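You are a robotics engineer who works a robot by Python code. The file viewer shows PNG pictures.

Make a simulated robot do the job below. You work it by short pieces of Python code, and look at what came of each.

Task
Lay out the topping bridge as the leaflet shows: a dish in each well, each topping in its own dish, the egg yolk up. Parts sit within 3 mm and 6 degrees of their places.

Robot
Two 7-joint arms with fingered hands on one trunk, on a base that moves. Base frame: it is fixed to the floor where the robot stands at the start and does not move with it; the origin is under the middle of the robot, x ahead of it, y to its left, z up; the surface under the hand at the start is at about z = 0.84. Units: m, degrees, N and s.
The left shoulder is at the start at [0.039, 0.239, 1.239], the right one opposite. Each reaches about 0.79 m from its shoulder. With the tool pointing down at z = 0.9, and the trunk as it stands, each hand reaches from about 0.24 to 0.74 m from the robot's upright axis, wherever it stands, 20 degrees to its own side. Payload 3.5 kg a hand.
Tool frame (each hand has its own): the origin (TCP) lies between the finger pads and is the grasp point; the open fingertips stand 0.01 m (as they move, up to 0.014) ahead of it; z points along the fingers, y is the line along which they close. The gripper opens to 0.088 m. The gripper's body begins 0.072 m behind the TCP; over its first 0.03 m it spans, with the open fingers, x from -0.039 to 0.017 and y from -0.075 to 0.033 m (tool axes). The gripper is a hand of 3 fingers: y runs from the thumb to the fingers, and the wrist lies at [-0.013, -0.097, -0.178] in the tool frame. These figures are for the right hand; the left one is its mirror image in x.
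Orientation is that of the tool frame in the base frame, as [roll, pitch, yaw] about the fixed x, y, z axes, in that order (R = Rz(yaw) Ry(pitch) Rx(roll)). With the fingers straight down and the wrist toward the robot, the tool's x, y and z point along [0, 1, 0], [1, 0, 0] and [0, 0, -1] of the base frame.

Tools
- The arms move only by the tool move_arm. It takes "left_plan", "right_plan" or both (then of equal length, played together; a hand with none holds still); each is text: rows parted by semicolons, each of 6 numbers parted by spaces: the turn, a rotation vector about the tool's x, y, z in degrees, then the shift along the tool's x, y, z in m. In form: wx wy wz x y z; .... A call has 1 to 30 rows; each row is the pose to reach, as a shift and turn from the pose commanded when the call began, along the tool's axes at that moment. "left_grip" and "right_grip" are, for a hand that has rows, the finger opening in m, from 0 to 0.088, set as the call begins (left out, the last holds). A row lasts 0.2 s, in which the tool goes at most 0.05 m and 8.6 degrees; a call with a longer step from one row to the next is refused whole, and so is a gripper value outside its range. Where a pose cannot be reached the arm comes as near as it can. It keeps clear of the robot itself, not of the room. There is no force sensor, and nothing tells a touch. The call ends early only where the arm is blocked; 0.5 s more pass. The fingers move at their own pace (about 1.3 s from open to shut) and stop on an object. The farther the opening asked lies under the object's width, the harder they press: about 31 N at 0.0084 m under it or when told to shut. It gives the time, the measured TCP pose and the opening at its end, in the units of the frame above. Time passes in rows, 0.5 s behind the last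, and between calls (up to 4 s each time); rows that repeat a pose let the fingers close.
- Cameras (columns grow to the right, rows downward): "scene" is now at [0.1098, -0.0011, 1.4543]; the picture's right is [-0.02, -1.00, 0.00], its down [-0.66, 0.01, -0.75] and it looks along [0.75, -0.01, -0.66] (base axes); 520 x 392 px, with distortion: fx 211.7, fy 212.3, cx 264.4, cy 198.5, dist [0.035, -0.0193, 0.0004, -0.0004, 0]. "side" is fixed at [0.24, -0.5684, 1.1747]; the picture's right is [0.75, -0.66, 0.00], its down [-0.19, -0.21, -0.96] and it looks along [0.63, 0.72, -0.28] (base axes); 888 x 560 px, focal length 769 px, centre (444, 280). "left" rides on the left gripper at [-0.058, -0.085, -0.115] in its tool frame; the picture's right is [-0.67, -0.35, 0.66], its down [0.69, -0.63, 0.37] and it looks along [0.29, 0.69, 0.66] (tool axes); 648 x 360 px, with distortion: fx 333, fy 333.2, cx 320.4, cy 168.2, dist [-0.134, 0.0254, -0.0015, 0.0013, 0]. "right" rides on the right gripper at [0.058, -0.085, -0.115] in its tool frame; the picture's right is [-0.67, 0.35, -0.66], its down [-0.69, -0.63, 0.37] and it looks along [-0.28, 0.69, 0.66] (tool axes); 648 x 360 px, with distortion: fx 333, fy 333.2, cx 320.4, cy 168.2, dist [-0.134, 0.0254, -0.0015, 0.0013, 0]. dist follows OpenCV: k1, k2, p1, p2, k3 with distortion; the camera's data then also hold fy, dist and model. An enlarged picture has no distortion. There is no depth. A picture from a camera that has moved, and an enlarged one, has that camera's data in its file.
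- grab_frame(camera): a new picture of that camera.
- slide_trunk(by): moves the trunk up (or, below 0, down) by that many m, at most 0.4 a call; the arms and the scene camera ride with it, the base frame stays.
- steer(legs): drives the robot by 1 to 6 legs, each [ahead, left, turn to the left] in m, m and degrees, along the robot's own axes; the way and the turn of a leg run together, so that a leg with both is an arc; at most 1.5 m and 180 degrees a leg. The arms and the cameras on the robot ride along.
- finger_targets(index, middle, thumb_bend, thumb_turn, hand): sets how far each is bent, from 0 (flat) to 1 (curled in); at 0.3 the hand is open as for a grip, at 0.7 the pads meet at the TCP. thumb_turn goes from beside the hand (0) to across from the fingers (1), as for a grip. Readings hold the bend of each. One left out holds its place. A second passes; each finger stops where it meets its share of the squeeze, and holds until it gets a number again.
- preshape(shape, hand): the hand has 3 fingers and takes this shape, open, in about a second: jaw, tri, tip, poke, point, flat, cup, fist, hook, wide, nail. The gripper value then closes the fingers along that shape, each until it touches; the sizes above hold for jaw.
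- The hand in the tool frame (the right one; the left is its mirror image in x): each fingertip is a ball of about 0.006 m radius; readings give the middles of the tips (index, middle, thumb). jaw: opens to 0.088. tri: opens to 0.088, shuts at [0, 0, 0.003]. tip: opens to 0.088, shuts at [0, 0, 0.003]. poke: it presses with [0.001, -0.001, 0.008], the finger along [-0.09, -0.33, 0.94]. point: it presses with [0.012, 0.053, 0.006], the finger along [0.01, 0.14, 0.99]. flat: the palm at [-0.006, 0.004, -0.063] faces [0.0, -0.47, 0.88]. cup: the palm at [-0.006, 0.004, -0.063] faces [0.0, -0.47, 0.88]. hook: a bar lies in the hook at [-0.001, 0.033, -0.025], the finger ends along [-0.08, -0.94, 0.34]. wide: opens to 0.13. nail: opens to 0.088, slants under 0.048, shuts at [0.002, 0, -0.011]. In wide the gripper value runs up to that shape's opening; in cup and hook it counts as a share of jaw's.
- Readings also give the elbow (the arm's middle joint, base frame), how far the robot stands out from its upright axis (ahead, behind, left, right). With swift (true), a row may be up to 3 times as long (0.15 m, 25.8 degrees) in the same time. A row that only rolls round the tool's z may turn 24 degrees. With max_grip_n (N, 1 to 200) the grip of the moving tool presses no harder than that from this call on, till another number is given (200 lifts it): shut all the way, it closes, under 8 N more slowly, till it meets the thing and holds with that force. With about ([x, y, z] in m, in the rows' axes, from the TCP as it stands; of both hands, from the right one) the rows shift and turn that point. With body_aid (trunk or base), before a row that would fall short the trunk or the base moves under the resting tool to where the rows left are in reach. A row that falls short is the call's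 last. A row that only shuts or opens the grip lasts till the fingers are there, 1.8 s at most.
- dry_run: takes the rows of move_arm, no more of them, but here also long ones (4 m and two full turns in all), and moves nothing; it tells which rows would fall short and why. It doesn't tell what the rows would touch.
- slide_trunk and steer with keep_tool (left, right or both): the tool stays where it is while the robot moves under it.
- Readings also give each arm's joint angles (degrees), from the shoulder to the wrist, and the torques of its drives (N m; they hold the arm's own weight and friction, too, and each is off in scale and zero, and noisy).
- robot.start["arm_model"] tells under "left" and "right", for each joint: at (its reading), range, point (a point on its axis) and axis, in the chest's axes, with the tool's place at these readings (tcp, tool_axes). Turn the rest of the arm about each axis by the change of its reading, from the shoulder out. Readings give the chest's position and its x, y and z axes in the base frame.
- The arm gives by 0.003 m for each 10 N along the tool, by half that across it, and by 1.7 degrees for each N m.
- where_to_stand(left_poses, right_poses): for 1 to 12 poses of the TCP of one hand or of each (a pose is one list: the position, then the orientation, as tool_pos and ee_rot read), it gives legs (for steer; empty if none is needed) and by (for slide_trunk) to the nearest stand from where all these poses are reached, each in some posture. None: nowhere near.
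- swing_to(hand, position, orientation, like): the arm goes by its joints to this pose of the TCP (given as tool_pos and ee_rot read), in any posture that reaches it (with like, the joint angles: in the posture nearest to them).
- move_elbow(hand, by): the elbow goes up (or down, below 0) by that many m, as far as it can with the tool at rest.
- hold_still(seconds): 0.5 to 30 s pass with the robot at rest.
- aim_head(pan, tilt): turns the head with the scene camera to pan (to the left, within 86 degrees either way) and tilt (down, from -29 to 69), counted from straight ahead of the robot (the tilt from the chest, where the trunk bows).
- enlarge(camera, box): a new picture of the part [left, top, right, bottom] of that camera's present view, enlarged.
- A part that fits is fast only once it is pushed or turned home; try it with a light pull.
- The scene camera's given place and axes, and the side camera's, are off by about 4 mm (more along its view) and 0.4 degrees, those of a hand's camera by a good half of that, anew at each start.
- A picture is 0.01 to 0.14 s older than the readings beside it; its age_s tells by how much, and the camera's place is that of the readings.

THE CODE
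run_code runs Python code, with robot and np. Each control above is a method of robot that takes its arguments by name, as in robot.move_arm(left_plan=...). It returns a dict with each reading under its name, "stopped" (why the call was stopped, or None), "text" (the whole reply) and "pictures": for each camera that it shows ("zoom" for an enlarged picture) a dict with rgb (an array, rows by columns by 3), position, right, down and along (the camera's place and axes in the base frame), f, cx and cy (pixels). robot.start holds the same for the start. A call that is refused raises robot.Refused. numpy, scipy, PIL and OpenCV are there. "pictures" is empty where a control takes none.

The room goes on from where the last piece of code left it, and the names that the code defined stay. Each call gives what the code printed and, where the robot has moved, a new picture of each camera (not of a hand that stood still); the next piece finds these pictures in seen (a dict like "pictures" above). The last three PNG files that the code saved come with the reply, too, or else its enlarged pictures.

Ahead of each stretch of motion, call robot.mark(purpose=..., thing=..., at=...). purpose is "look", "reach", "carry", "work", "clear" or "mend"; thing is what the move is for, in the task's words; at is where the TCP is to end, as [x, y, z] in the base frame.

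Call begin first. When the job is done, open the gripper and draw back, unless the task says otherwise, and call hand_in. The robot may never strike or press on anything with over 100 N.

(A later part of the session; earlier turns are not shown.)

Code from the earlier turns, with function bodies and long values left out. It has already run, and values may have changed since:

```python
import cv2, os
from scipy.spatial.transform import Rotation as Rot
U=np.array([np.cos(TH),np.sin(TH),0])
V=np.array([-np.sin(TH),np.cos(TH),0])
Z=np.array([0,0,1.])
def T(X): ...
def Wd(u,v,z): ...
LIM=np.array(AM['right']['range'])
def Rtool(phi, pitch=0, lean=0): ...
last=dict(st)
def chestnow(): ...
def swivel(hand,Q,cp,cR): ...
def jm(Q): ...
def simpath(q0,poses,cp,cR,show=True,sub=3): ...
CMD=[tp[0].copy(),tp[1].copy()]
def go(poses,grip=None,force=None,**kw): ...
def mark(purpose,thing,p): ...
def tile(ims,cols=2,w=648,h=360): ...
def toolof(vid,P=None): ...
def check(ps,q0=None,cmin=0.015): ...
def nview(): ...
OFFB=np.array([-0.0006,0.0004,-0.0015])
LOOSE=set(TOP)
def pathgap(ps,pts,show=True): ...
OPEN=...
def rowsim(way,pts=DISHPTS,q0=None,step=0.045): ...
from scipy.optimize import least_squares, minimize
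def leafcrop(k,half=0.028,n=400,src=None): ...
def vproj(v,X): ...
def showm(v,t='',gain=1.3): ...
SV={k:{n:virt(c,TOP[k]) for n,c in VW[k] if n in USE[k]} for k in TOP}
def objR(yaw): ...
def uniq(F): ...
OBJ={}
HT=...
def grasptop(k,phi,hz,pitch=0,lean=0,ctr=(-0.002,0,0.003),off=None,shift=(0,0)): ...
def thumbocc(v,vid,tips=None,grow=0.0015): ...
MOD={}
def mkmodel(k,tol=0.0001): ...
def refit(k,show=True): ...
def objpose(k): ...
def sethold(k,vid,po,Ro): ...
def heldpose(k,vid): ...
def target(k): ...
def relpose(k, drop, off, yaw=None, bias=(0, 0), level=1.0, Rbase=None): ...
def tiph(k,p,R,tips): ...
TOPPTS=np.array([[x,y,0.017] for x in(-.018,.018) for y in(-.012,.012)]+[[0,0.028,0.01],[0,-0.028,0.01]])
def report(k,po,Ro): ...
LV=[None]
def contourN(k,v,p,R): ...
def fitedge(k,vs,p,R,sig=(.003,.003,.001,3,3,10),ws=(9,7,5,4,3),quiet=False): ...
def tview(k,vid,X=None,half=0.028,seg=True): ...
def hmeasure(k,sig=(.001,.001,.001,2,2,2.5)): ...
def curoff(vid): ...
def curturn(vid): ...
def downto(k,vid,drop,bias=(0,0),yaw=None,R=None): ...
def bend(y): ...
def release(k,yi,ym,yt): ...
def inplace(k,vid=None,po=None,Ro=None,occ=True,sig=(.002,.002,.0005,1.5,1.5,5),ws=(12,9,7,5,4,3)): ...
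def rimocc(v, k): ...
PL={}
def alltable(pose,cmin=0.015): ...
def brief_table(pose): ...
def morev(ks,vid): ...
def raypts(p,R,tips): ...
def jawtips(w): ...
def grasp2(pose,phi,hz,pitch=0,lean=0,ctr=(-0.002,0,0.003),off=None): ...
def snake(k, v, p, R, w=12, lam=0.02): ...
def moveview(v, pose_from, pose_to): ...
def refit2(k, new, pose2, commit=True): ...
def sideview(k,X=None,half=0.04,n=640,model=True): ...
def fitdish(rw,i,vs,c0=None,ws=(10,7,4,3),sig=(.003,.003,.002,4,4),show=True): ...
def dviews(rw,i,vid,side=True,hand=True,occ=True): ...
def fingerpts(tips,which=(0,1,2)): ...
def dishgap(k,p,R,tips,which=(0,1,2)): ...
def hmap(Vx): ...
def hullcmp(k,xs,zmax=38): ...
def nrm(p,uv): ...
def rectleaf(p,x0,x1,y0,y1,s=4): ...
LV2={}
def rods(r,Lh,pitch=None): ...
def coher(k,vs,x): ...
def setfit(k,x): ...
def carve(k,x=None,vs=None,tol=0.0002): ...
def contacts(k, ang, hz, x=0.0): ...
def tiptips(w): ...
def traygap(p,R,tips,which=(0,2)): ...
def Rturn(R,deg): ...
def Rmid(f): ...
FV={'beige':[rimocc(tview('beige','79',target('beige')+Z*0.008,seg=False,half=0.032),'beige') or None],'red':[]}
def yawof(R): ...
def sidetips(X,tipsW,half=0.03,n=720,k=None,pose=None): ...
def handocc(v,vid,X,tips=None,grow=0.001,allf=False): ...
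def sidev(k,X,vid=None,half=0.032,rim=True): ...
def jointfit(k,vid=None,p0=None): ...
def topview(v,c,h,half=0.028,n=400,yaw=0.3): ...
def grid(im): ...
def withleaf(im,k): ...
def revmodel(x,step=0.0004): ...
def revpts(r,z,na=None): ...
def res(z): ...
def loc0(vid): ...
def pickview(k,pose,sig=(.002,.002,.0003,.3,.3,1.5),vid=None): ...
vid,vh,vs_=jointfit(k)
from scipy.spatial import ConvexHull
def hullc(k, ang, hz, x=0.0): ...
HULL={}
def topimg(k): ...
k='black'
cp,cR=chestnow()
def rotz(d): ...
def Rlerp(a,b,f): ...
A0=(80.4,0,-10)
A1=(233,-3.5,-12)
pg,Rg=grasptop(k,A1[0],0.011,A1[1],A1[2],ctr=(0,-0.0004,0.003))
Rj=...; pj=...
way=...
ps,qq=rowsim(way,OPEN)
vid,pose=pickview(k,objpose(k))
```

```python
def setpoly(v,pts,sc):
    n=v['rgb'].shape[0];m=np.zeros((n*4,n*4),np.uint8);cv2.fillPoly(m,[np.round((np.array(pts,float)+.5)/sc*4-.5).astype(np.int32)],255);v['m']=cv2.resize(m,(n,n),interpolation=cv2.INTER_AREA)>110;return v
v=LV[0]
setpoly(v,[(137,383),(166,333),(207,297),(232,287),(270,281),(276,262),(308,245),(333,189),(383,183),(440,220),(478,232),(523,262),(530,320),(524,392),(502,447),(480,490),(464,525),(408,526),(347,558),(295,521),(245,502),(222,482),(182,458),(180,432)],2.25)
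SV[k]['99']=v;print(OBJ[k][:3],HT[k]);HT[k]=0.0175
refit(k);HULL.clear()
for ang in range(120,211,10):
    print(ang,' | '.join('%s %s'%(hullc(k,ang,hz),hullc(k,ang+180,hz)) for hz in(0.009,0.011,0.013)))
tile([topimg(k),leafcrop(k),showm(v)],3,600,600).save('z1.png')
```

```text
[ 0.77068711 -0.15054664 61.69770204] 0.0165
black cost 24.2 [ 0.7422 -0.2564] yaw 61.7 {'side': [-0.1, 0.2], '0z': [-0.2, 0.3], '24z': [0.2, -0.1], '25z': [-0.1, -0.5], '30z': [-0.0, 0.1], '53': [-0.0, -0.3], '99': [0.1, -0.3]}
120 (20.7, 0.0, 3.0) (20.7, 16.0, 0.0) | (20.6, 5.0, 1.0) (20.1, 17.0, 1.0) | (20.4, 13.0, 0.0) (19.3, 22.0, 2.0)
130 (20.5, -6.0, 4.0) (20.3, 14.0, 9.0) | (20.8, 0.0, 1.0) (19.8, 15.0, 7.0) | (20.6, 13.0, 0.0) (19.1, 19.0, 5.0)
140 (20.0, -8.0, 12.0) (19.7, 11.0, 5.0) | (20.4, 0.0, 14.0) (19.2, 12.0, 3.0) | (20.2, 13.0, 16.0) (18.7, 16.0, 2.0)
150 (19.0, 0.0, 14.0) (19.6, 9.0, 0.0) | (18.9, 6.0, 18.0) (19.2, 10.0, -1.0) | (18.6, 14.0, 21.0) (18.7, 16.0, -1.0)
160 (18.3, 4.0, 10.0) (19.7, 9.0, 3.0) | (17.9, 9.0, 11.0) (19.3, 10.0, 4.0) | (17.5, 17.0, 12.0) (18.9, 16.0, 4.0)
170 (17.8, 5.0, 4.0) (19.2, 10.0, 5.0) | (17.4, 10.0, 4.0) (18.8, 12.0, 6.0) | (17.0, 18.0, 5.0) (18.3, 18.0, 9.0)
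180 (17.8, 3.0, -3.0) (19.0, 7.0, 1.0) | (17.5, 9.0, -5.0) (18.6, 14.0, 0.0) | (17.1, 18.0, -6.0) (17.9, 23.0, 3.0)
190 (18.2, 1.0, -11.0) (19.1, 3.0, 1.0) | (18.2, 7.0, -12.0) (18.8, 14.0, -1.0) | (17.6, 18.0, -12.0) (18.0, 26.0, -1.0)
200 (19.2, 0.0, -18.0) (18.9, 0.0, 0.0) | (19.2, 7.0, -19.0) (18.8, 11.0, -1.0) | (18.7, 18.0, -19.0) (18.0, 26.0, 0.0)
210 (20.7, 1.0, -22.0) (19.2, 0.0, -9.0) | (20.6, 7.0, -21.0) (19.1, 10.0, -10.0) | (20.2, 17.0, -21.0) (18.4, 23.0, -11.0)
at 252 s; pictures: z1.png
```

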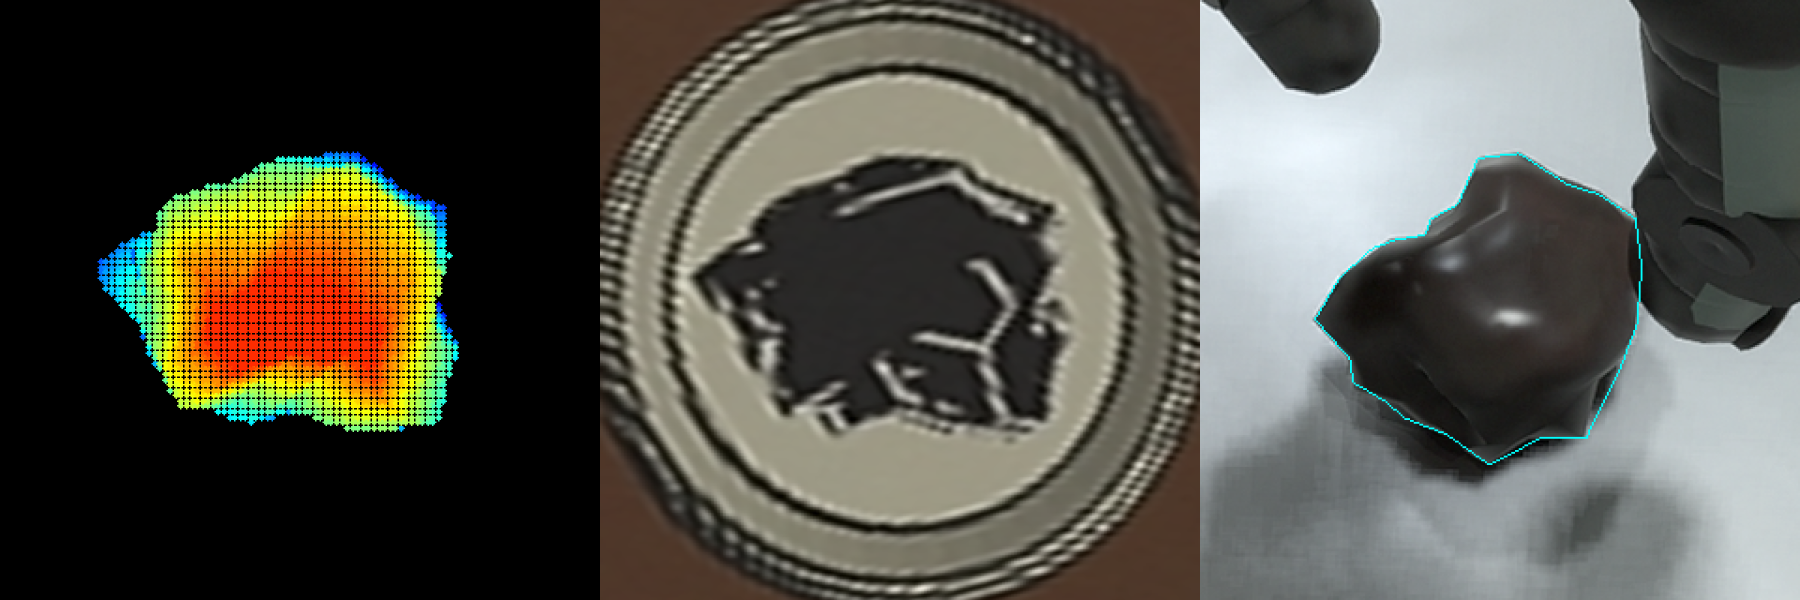

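```python
vid,pose=pickview(k,objpose(k),vid='99')
def finalapproach(k,vid,pose,hz,shift=(0,0),which=0,n=3):
    # moves so that the middle between the tips is over the topping's middle (+shift, object axes), tip 'which' at height hz
    p,R=toolof(vid);tips=np.array(last['right_fingertips']);tips=tips[tips[:,2]>-0.02];X=p+tips@R.T
    mid=(X[:-1].mean(0)+X[-1])/2;d=pose[0]+pose[1]@np.r_[shift,0]-mid;d[2]=pose[0][2]+hz-X[which][2];p0=CMD[0].copy();print('move',(T(d)*1e3).round(1))
    fz={3:(0.35,0.8,1),2:(0.55,1)}[n];fx={3:(0.9,1,1),2:(1,1)}[n];mark('reach',k+' topping',p0+d)
    ps=[(p0+d*np.array([a,a,b]),CMD[1]) for a,b in zip(fx,fz)];assert check(ps,cmin=0.008);go(ps)
finalapproach(k,vid,pose,0.0094,shift=(0.0005,-0.0005))
go([tuple(CMD)],grip=0.0,force=3)
vid,pose2=pickview(k,pose,sig=(.002,.002,.0006,1.5,1.5,3));sethold(k,vid,*pose2)
```

```text
view 99 no bridge in view; true-cmd [-0.5  0.7 -1.9]
  edge fit black d(uvz) mm [-0.5  0.2 -0.1] rot [-0.   0.  -0.3] | n 177 med 0.15 mean 0.08 sd [0.3 0.1 0.3] [0.3 0.3 0.9]
tips in object frame [[-22.3, 2.3, 27.2], [22.4, -4.2, 31.0]] object in tool frame [ 2.7  1.1 19.5]
move [ -0.2   0.6 -17.8]
3 rows; pred q [ -58.   22.   50.  102.  123. -153. -140.] sw -10 jm 6 {'table': 0.01} every row is in reach
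t 253.1 stop None | TCP(uvz) [ 0.7425 -0.2575  0.859 ] phi -127.0 zax [-0.135  0.179 -0.975] w 0.0342 | q [-58.4, 21.7, 50.6, 101.4, 123.0, -152.3, -140.8] elb [ 0.566 -0.335  1.111] chest z 1.2392
EXTRA {"right joints allow a turn about the tool's z of": [190.0, -20.0]}
   err mm [-0.7 -0.1  0.3] deg [ 0.11 -0.43 -0.03] swivel -10 leaf 0.182 tips [[0.0, 0.0225, 0.0032], [-0.0073, -0.003, -0.039], [-0.0002, -0.0228, 0.0022]]
t 254.4 stop None | TCP(uvz) [ 0.7423 -0.2573  0.8594] phi -127.0 zax [-0.133  0.178 -0.975] w 0.02 | q [-58.4, 21.7, 50.6, 101.5, 123.0, -152.3, -140.7] elb [ 0.571 -0.333  1.11 ] chest z 1.2382
EXTRA {"right joints allow a turn about the tool's z of": [190.0, -20.0]}
   err mm [-0.9  0.1  0.7] deg [ 0.11 -0.33 -0.03] swivel -10 leaf 0.181 tips [[0.0002, 0.0139, 0.0031], [-0.0067, -0.0028, -0.0423], [0.0002, -0.0174, 0.0021]]
view 100 no bridge in view; true-cmd [-0.8  1.4 -0.8]
  edge fit black d(uvz) mm [ 0.9  1.8 -0.3] rot [-0.4  0.1 -0.7] | n 132 med 0.19 mean 0.12 sd [0.5 0.2 0.5] [1.4 1.3 1.5]
tips in object frame [[-15.0, 1.7, 11.2], [15.8, -2.7, 14.4]] object in tool frame [-0.  -1.2  3.4]
in hand: base centre [ 2.5 -0.4 15.1] a-axis angle -173.3 up [-0.215 -0.069 -0.974]
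at 254 s; pictures: scene, right, side, z1.png
```

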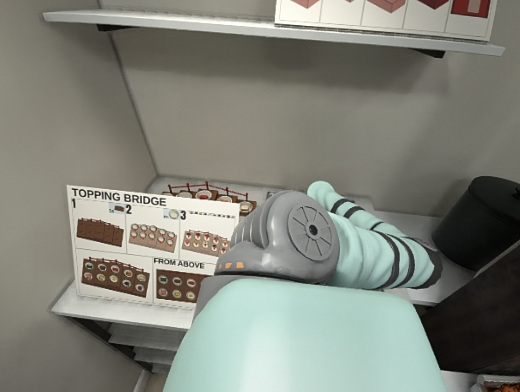

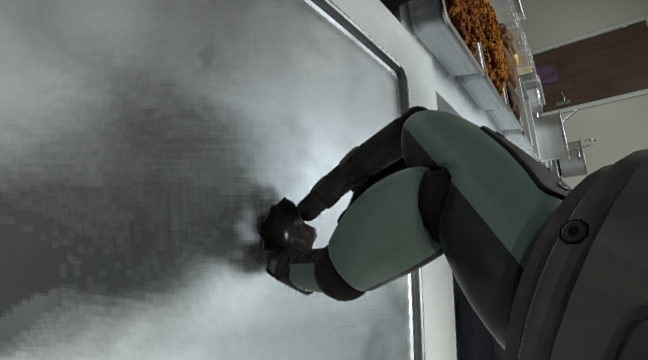

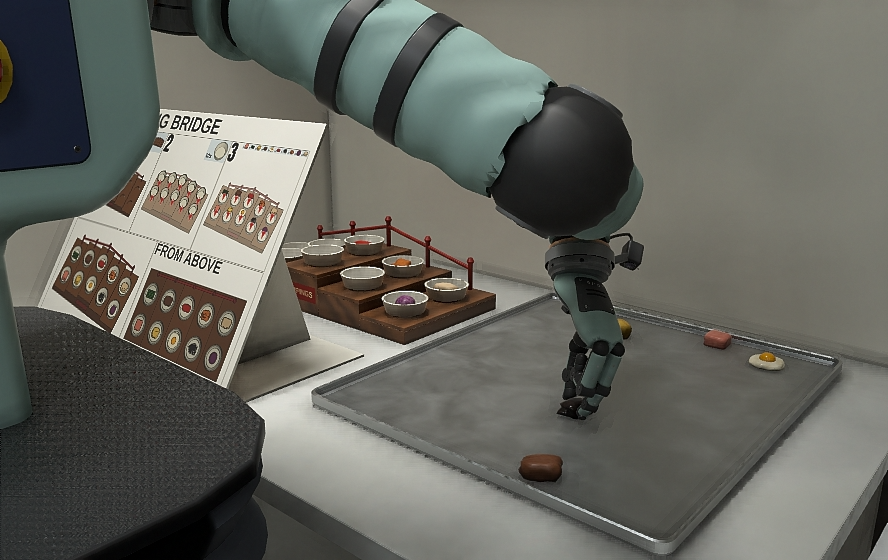

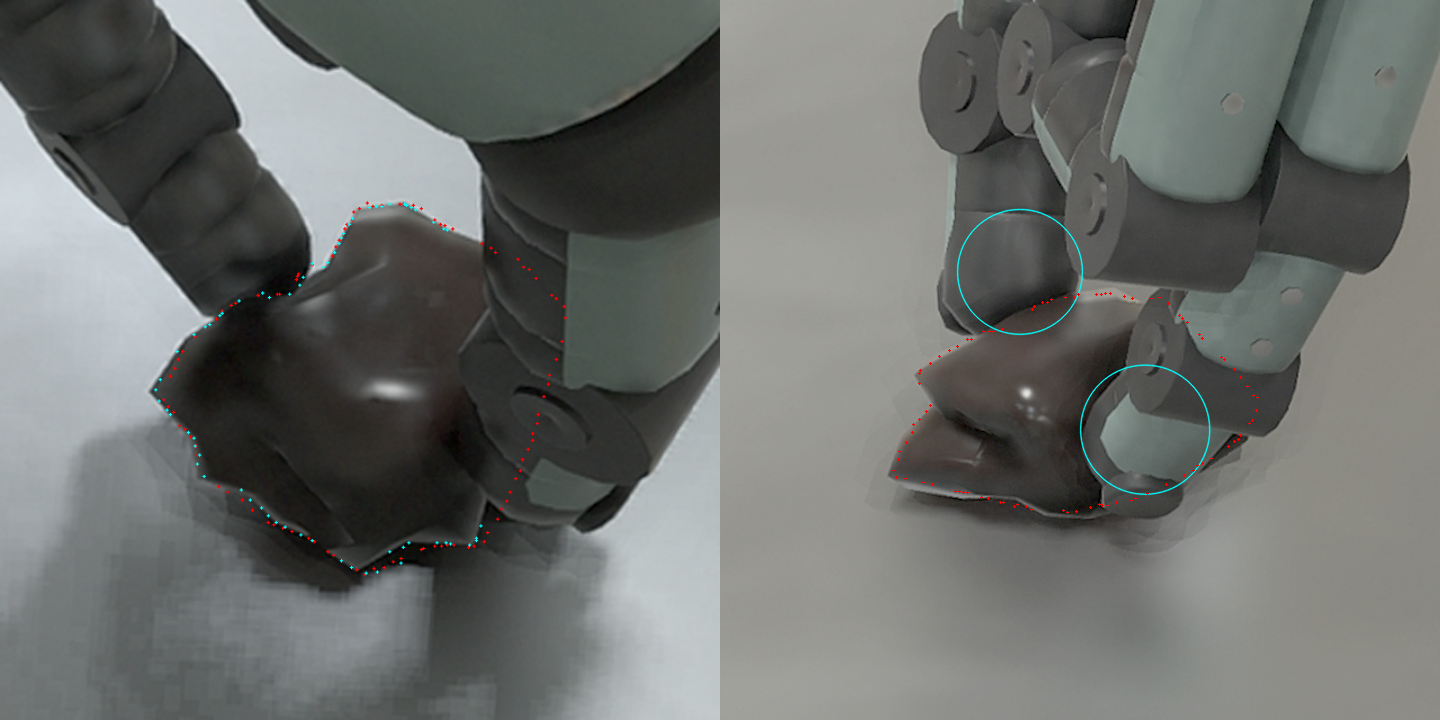

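```python
pr,Rr=relpose(k,0.019,OFFB);mark('carry','black topping',pr)
p0=CMD[0].copy();w0=last['right_width']
go([(p0+Z*0.004,CMD[1]),(p0+Z*0.010,CMD[1]),(p0+Z*0.016,CMD[1])])
def heldcheck(k,sig=(.001,.001,.001,3,3,3)):
    vid=nview();ob=loc0(vid);hp=heldpose(k,vid)
    v=thumbocc(tview(k,vid,hp[0]+Z*0.008,seg=False),vid)
    p4,R4,ims=fitedge(k,[v],*hp,sig=sig)
    p,R=toolof(vid);tips=np.array(last['right_fingertips']);tips=tips[tips[:,2]>-0.02];print('tips in object frame',((p+tips@R.T-p4)@R4*1e3).round(1).tolist())
    tile(ims+[sidetips(p4+Z*0.008,(p+tips@R.T),k=k,pose=(p4,R4))],2,720,720).save('z1.png');LV[0]=v;return vid,(p4,R4)
vid,hp=heldcheck(k)
```

```text
t 255.5 stop None | TCP(uvz) [ 0.7437 -0.2563  0.8753] phi -127.0 zax [-0.133  0.178 -0.975] w 0.02 | q [-61.4, 23.6, 50.2, 103.5, 126.0, -151.0, -139.6] elb [ 0.572 -0.342  1.127] chest z 1.2382
EXTRA {"right joints allow a turn about the tool's z of": [190.0, -30.0]}
   err mm [0.5 1.1 0.6] deg [ 0.11 -0.33 -0.03] swivel -7 leaf 0.182 tips [[0.0002, 0.0139, 0.0031], [-0.007, -0.0024, -0.0443], [0.0002, -0.0174, 0.0021]]
view 101 no bridge in view; true-cmd [-0.5  0.1 -0.5]
  edge fit black d(uvz) mm [-0.6 -0.2 -0.5] rot [-1.2  0.1 -0.9] | n 134 med 0.23 mean 0.19 sd [0.6 0.3 0.6] [2.3 2.  2. ]
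tips in object frame [[-14.7, 1.1, 11.4], [16.1, -2.9, 15.1]]
at 255 s; pictures: scene, right, side, z1.png
```

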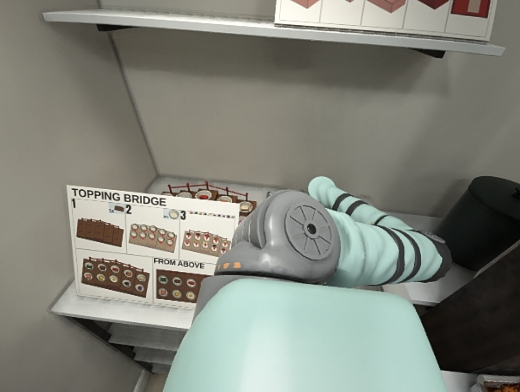

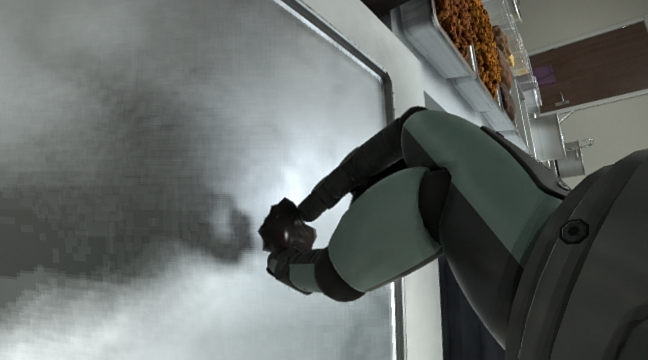

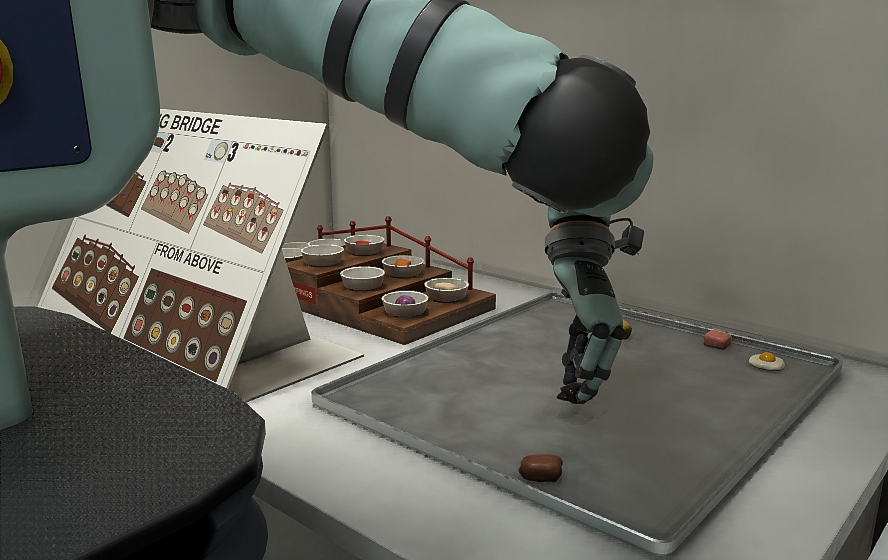

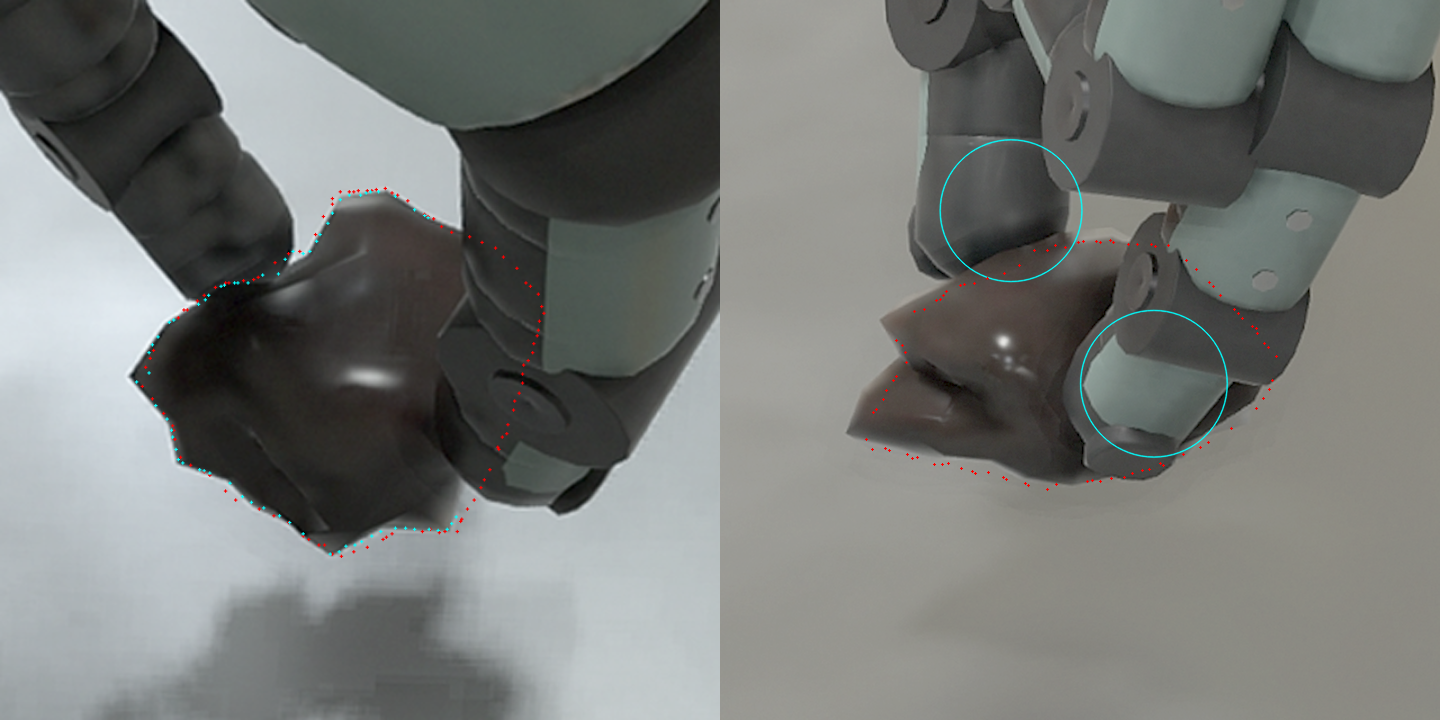

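```python
LOOSE.discard(k);cp,cR=chestnow()
pr,Rr=relpose(k,0.018,OFFB);R0=CMD[1];tot=Rot.from_matrix(Rr@R0.T).as_rotvec(degrees=True);print(tot,brief_table((pr,Rr)))
way=[tuple(CMD),(Wd(0.755,-0.215,0.903),Rmid(0.14)),(Wd(0.795,-0.04,0.932),Rmid(0.62)),(Wd(0.813,0.08,0.938),Rmid(0.94)),(pr+Z*0.010,Rr),(pr,Rr)]
ps,qq=rowsim(way,TOPPTS);print((pathgap(ps,TOPPTS,False)*1e3).round(0))
assert check(ps)
go(ps)
vid=hmeasure(k)
```

```text
[  0.64920586  -0.17488432 -60.39833106] -44:l63 j21 -35:l74 j29 -24:l85 j28 -14:l86 j26 -8:l86 j25 7:l86 j18 16:l86 j13 25:l86 j7 q4=85
11 rows q [ -29.   62.   31.   85.  137. -107.  -82.] sw -13 leaf [182, 171, 161, 150, 122, 94, 80, 83, 88, 89, 86] {} gap 0.024
[25. 41. 51. 58. 64. 67. 40. 33. 24.  9. -6.]
11 rows; pred q [ -29.   62.   31.   85.  137. -107.  -82.] sw -13 jm 2 {'table': 0.041} every row is in reach
t 258.3 stop None | TCP(uvz) [0.8158 0.1163 0.9142] phi 172.6 zax [ 0.095  0.205 -0.974] w 0.0199 | q [-31.0, 63.0, 30.7, 85.8, 138.3, -104.4, -83.4] elb [ 0.744 -0.159  1.136] chest z 1.2376
EXTRA {"right joints allow a turn about the tool's z of": [330.0, -150.0]}
   err mm [-0.5  0.3 -1.1] deg [ 0.03  0.01 -0.05] swivel -11 leaf 0.086 tips [[0.0002, 0.0139, 0.0031], [-0.007, -0.0024, -0.0443], [0.0002, -0.0174, 0.0021]]
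view 102 [-0.7  0.5  0.6 -0.8  0.7  1.1] n 404 med 0.25 inl 0.99 | true-cmd uvz [-0.9  0.5 -1.3] [ 0.02  0.   -0.  ] {'sB3': [0.1, 0.1], 'sB4': [0.7, -0.5], 'sF0': [-0.5, -0.3], 'sF1': [0.6, -0.2], 'sF2': [0.3, -1.8], 'sF3': [0.8, -1.2], 'sF4': [-0.6, -0.5]}
  edge fit black d(uvz) mm [-0.2 -0.1 -0.5] rot [-0.5  0.4 -1.8] | n 133 med 0.24 mean 0.09 sd [0.5 0.4 0.6] [1.7 1.7 1.6]
in hand: base centre [ 2.8 -0.1 15.5] a-axis angle -175.2 up [-0.225 -0.076 -0.971]
>> black off target (uvz mm) [-0.6 -0.1 17.7] yaw -1.8 up [0.007 0.009 1.   ]
tip h [12.5 61.3 15.6] gap [ 7.4 56.7  9.9]
at 258 s; pictures: scene, right, side, z1.png
```

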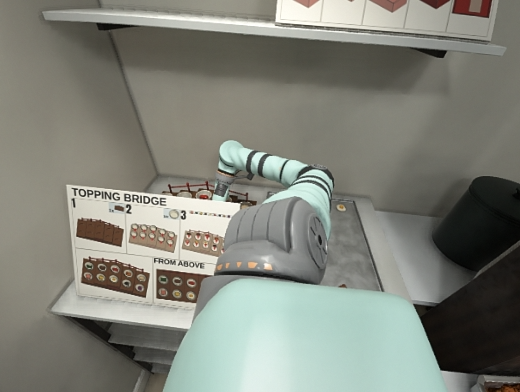

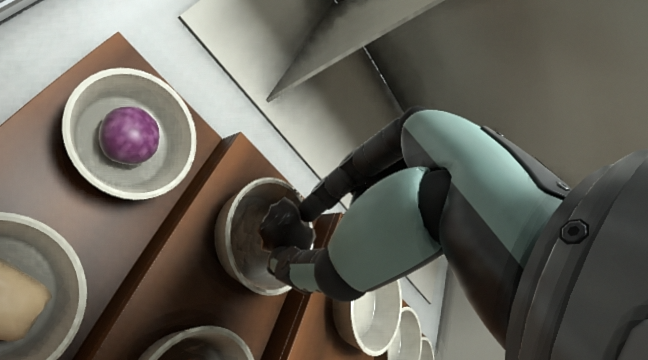

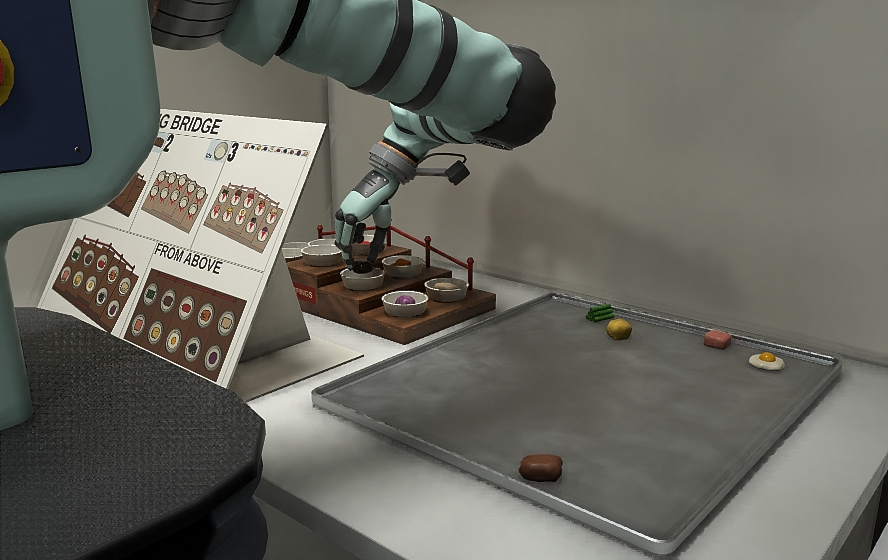

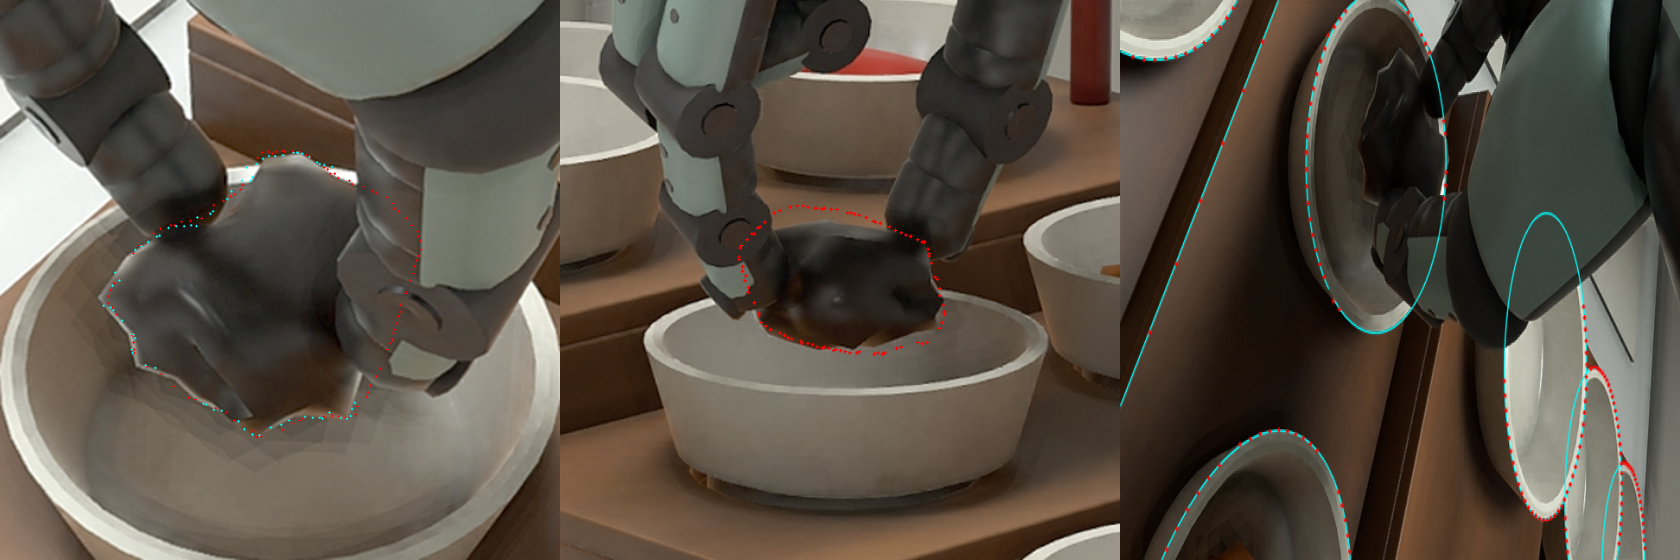

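```python
t0=np.array(last['right_fingertips'])[[0,2]]
for drop in(4,5,6,7,8):
    p,R=relpose(k,drop/1e3,np.zeros(3),yaw=-0.3)
    print(drop,tiph(k,p,R,t0),[dishgap(k,p,R,t,which=(0,2)).tolist() for t in(t0,np.array([[0,.0172,.003],[0,-.0195,.002]]),np.array([[0,.0185,.003],[0,-.020,.002]]))])
downto(k,vid,0.0058,yaw=-0.3)
vid=hmeasure(k)
```

```text
4 [-1.3  2.1] [[1.9, 2.4], [-1.3, 0.6], [-1.3, 0.1]]
5 [-0.3  3.1] [[2.1, 2.8], [-1.2, 0.9], [-1.3, 0.5]]
6 [0.7 4.1] [[2.4, 3.0], [-1.0, 1.2], [-1.3, 0.8]]
7 [1.7 5.1] [[2.6, 3.4], [-0.5, 1.7], [-1.2, 1.3]]
8 [2.7 6.1] [[2.8, 3.8], [-0.3, 2.0], [-1.3, 1.6]]
2 rows; pred q [ -29.   62.   29.   84.  136. -105.  -86.] sw -12 jm 27 {'table': 0.054} every row is in reach
t 259.1 stop None | TCP(uvz) [0.8169 0.1163 0.9021] phi 173.5 zax [ 0.098  0.218 -0.971] w 0.0199 | q [-29.3, 61.7, 29.4, 84.3, 136.5, -104.5, -85.7] elb [ 0.741 -0.162  1.126] chest z 1.2375
EXTRA {"right joints allow a turn about the tool's z of": [330.0, -140.0]}
   err mm [ 0.1  0.4 -1.3] deg [ 0.04 -0.08  0.27] swivel -12 leaf 0.084 tips [[0.0009, 0.0132, 0.0033], [-0.007, -0.0024, -0.0443], [-0.0009, -0.0184, 0.0024]]
view 103 [-0.   0.3  0.5 -0.9  0.3 -0.2] n 352 med 0.21 inl 0.99 | true-cmd uvz [ 0.1  1.3 -2.6] [-0.01  0.01  0.24] {'sB3': [0.1, 0.0], 'sB4': [0.7, -0.5], 'sF0': [-0.6, -0.3], 'sF1': [0.5, -0.2], 'sF2': [0.3, -1.9], 'sF3': [0.8, -1.3], 'sF4': [-0.5, -0.5]}
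  edge fit black d(uvz) mm [-0.3  0.5 -0.8] rot [0.1 0.4 0.4] | n 143 med 0.20 mean 0.18 sd [0.5 0.4 0.6] [1.7 1.7 1.6]
in hand: base centre [ 2.5  0.3 16.4] a-axis angle -174.8 up [-0.224 -0.082 -0.971]
>> black off target (uvz mm) [0.7 1.4 3.8] yaw -0.4 up [ 0.008 -0.002  1.   ]
tip h [-1.  48.2  2.6] gap [ 3.3 45.3  0.7]
at 259 s; pictures: scene, right, side, z1.png
```

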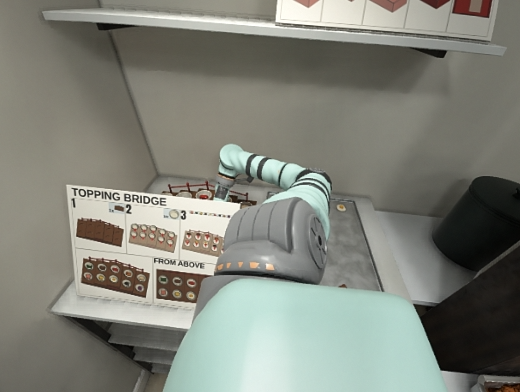

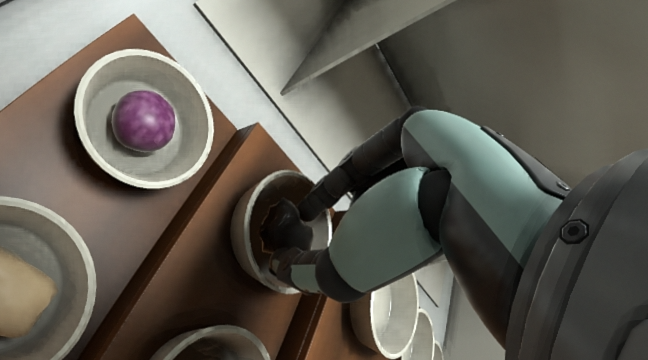

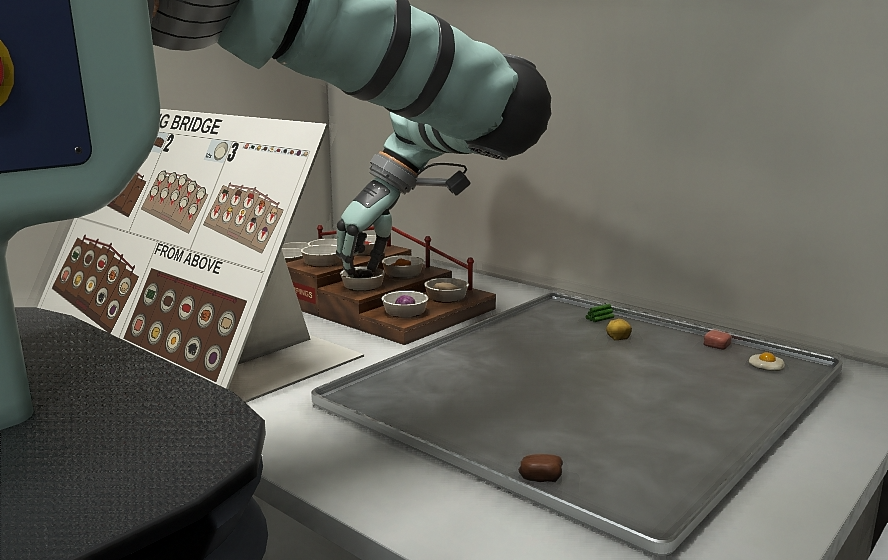

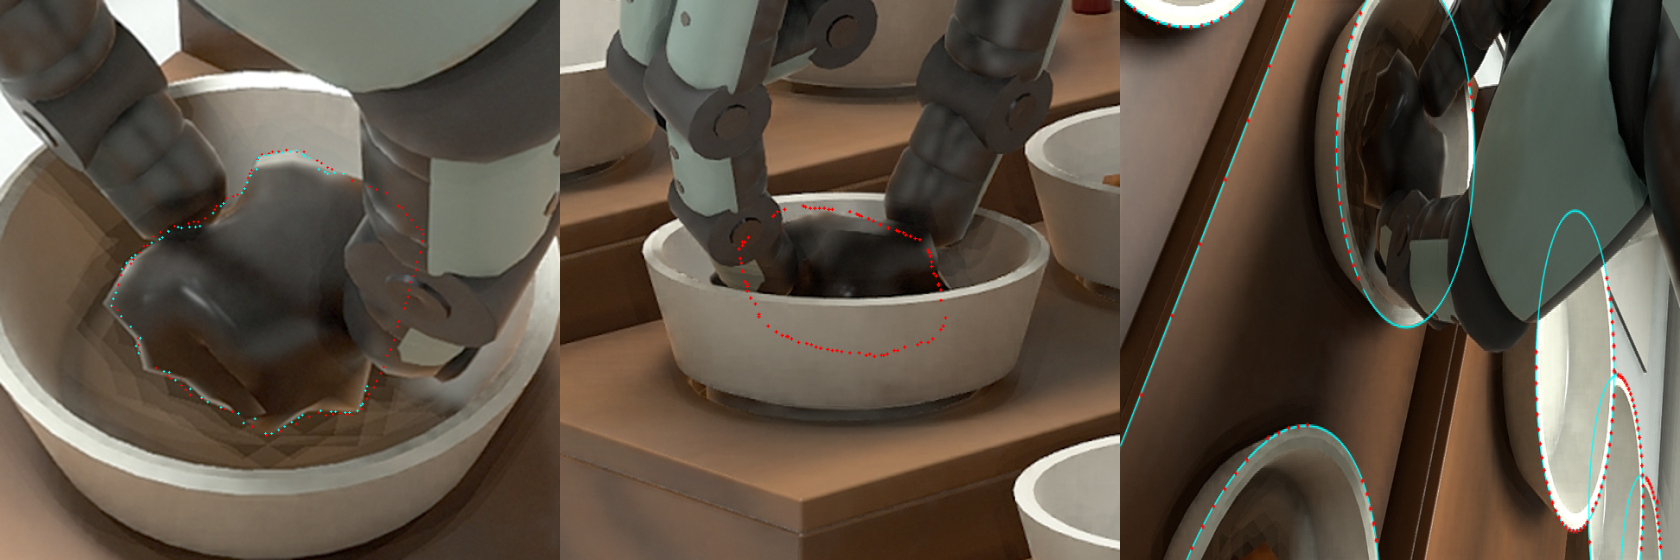

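```python
p1=CMD[0]-U*0.0001-V*0.0010+Z*0.0012;go([(p1,CMD[1])])
mark('clear','black topping',p1);go([tuple(CMD)],grip=0.0243)
PL[k]=(target(k),objR(0))
vid,vh,vs_=jointfit(k)
```

```text
t 259.7 stop None | TCP(uvz) [0.8171 0.115  0.904 ] phi 173.5 zax [ 0.098  0.218 -0.971] w 0.0199 | q [-29.8, 61.8, 29.8, 84.7, 136.7, -104.5, -85.6] elb [ 0.742 -0.16   1.128] chest z 1.2375
EXTRA {"right joints allow a turn about the tool's z of": [340.0, -140.0]}
   err mm [ 0.3  0.1 -0.6] deg [ 0.04 -0.08  0.27] swivel -12 leaf 0.084 tips [[0.0009, 0.0132, 0.0033], [-0.007, -0.0024, -0.0443], [-0.0009, -0.0184, 0.0024]]
t 260.8 stop None | TCP(uvz) [0.817  0.115  0.9041] phi 173.5 zax [ 0.098  0.218 -0.971] w 0.0242 | q [-29.9, 61.8, 29.8, 84.7, 136.8, -104.5, -85.6] elb [ 0.742 -0.16   1.128] chest z 1.2375
EXTRA {"right joints allow a turn about the tool's z of": [340.0, -140.0]}
   err mm [ 0.2  0.1 -0.5] deg [ 0.04 -0.08  0.27] swivel -11 leaf 0.084 tips [[0.0015, 0.018, 0.0036], [-0.0077, -0.0031, -0.0436], [0.0002, -0.0191, 0.0021]]
view 104 [-0.7 -0.6  0.4  0.2  0.5  0.5] n 358 med 0.22 inl 0.99 | true-cmd uvz [ 0.   0.7 -1.9] [ 0.15 -0.04  0.24] {'sB3': [0.1, 0.0], 'sB4': [0.7, -0.6], 'sF0': [-0.6, -0.2], 'sF1': [0.5, -0.3], 'sF2': [0.2, -1.9], 'sF3': [0.7, -1.3], 'sF4': [-0.6, -0.5]}
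  edge fit black d(uvz) mm [ 0.6 -1.5 -0.1] rot [-0.3  0.1 -2.2] | n 81 med 0.30 mean -0.02 sd [0.5 0.4 0.5] [1.4 1.4 3. ]
>> black off target (uvz mm) [ 0.6 -1.5 -0.1] yaw -2.5 up [0.002 0.006 1.   ]
tip h [0.1 4.7] gap [-0.9  0.7]
[[-18.8, 0.7, 17.0], [18.0, -1.1, 21.7]]
  edge fit black d(uvz) mm [ 0.2 -0.1 -0.3] rot [-0.5  0.1 -2.5] | n 110 med 0.25 mean 0.04 sd [0.2 0.2 0.2] [1.4 1.4 2.4]
>> black off target (uvz mm) [ 1.4 -2.4  0.6] yaw -5.0 up [0.004 0.014 1.   ]
at 261 s; pictures: scene, right, side, z1.png
```

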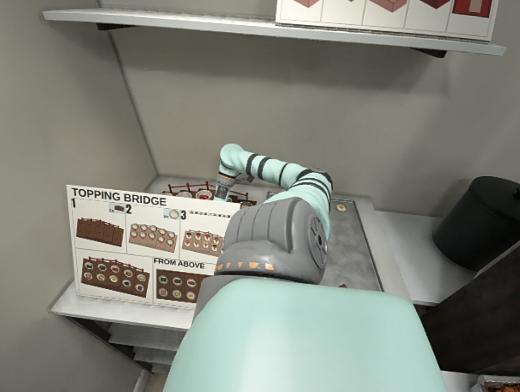

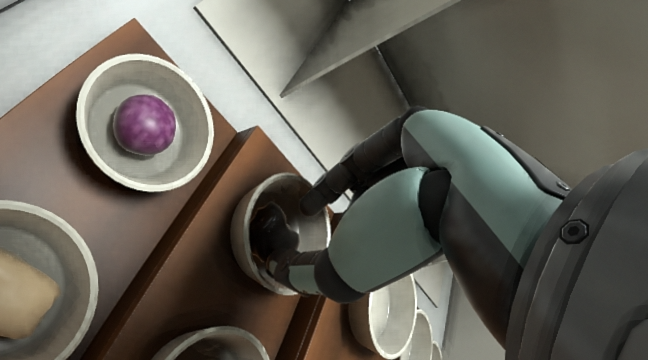

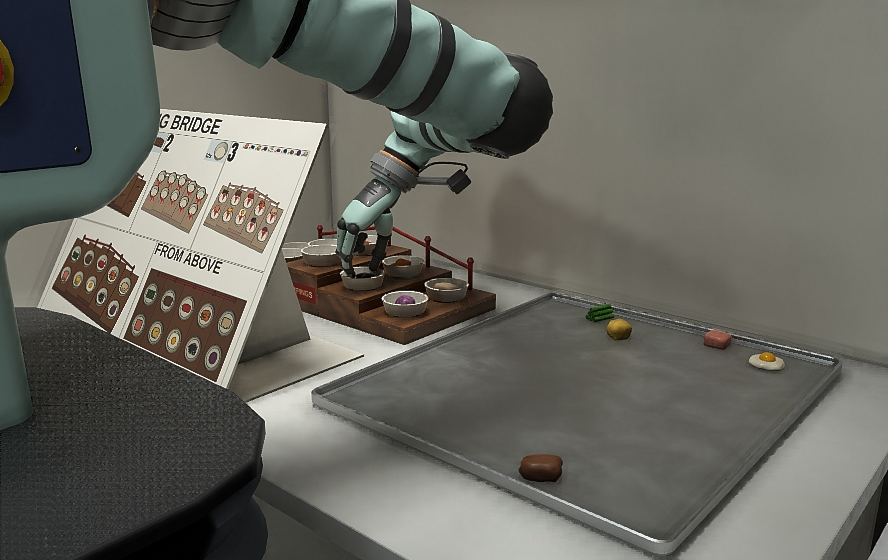

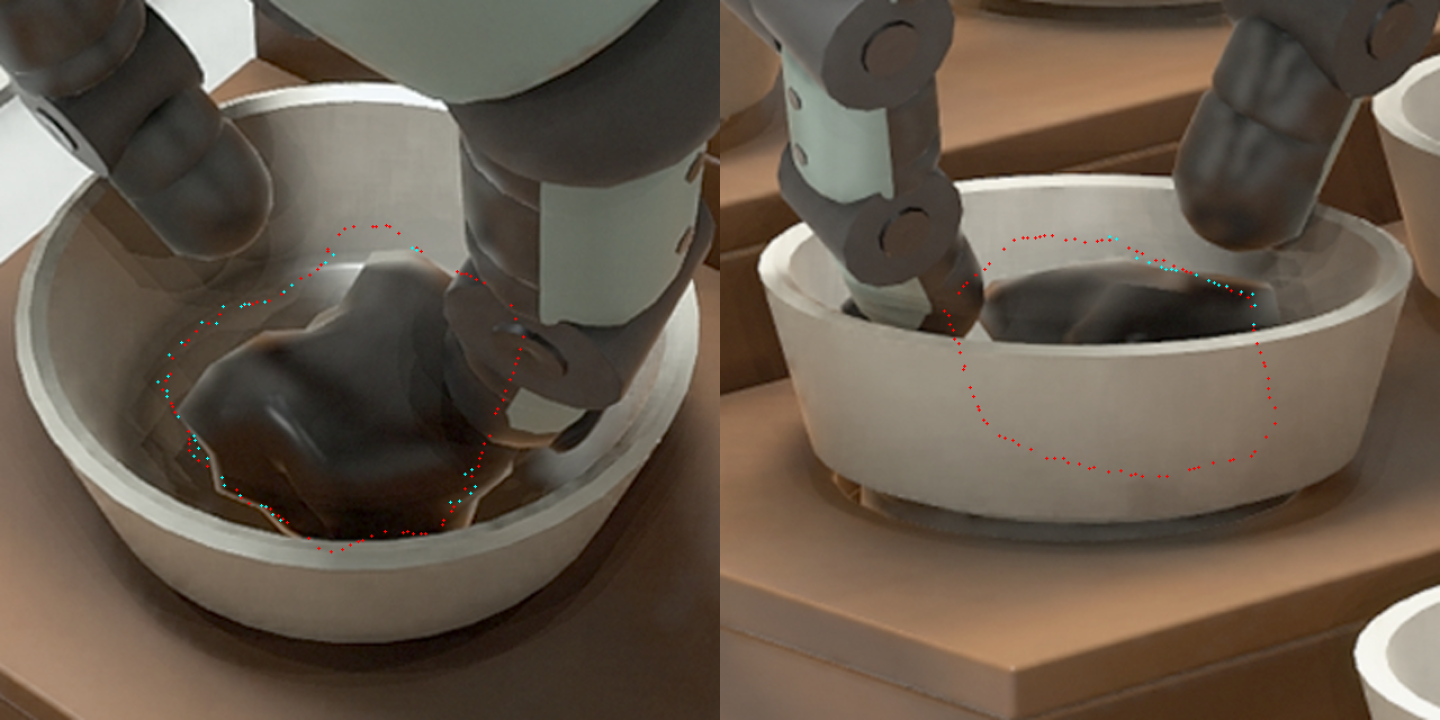

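```python
def manual(k,v,pts,sc,p0,R0,sig=(.01,.01,.0005,2,2,15)):
    # fit the model's outline to hand-picked outline points
    E=(np.array(pts,float)+.5)/sc-.5;sig=np.r_[sig[:3],np.radians(sig[3:])];x=np.zeros(6);c0=np.array([0,0,HT[k]/2])
    def pose(x):
        Rn=Rot.from_rotvec(x[3:]).as_matrix()@R0;return p0+R0@c0+x[:3]-Rn@c0,Rn
    from scipy.spatial import cKDTree
    for it in range(8):
        j,uv,N=contourN(k,v,*pose(x));i=cKDTree(uv).query(E)[1];s=np.linalg.norm(v['X']-v['position'])/v['f']
        f=least_squares(lambda z:np.r_[((vproj(v,pose((z-10)*sig)[0]+MOD[k][j[i]]@pose((z-10)*sig)[1].T)-E)*N[i]).sum(1)*s/0.0004,z-10],x/sig+10,diff_step=0.001,loss='soft_l1');x=(f.x-10)*sig
    return pose(x)
p6,R6=manual(k,vh,[(178,410),(207,367),(245,345),(265,333),(305,325),(345,295),(367,258),(410,252),(440,268),(208,447),(218,485),(260,510),(290,535),(470,520),(480,495),(510,465)],2.25,target(k)+U*0.0035-V*0.0015,objR(0));report(k,p6,R6)
p7,R7,ims=fitedge(k,[vh],p6,R6,sig=(.002,.002,.0005,2,2,4),ws=(4,3,3));report(k,p7,R7)
o=np.clip(255*(vs_['rgb']/255.)**0.65,0,255).astype(np.uint8);o=cv2.resize(o,None,fx=2,fy=2,interpolation=cv2.INTER_CUBIC)
for q in contourN(k,vs_,p7,R7)[1][::2]: cv2.circle(o,tuple(np.round(q*2+.5).astype(int)),1,(255,0,0),-1)
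tile(ims+[o],2,720,720).save('z1.png')
p,R=toolof(vid);tips=np.array(last['right_fingertips'])[[0,2]];print(((p+tips@R.T-p7)@R7*1e3).round(1))
```

```text
>> black off target (uvz mm) [ 3.8 -2.8 -0.2] yaw -4.1 up [ 0.055 -0.009  0.998]
  edge fit black d(uvz) mm [ 0.3 -0.  -0. ] rot [-0.3  0.1 -1.5] | n 83 med 0.16 mean 0.04 sd [0.4 0.4 0.5] [1.7 1.6 2. ]
>> black off target (uvz mm) [ 4.  -2.9 -0.2] yaw -5.6 up [ 0.057 -0.005  0.998]
[[-23.2   0.8  15.9]
 [ 13.3   1.   22.6]]
at 261 s; pictures: z1.png
```

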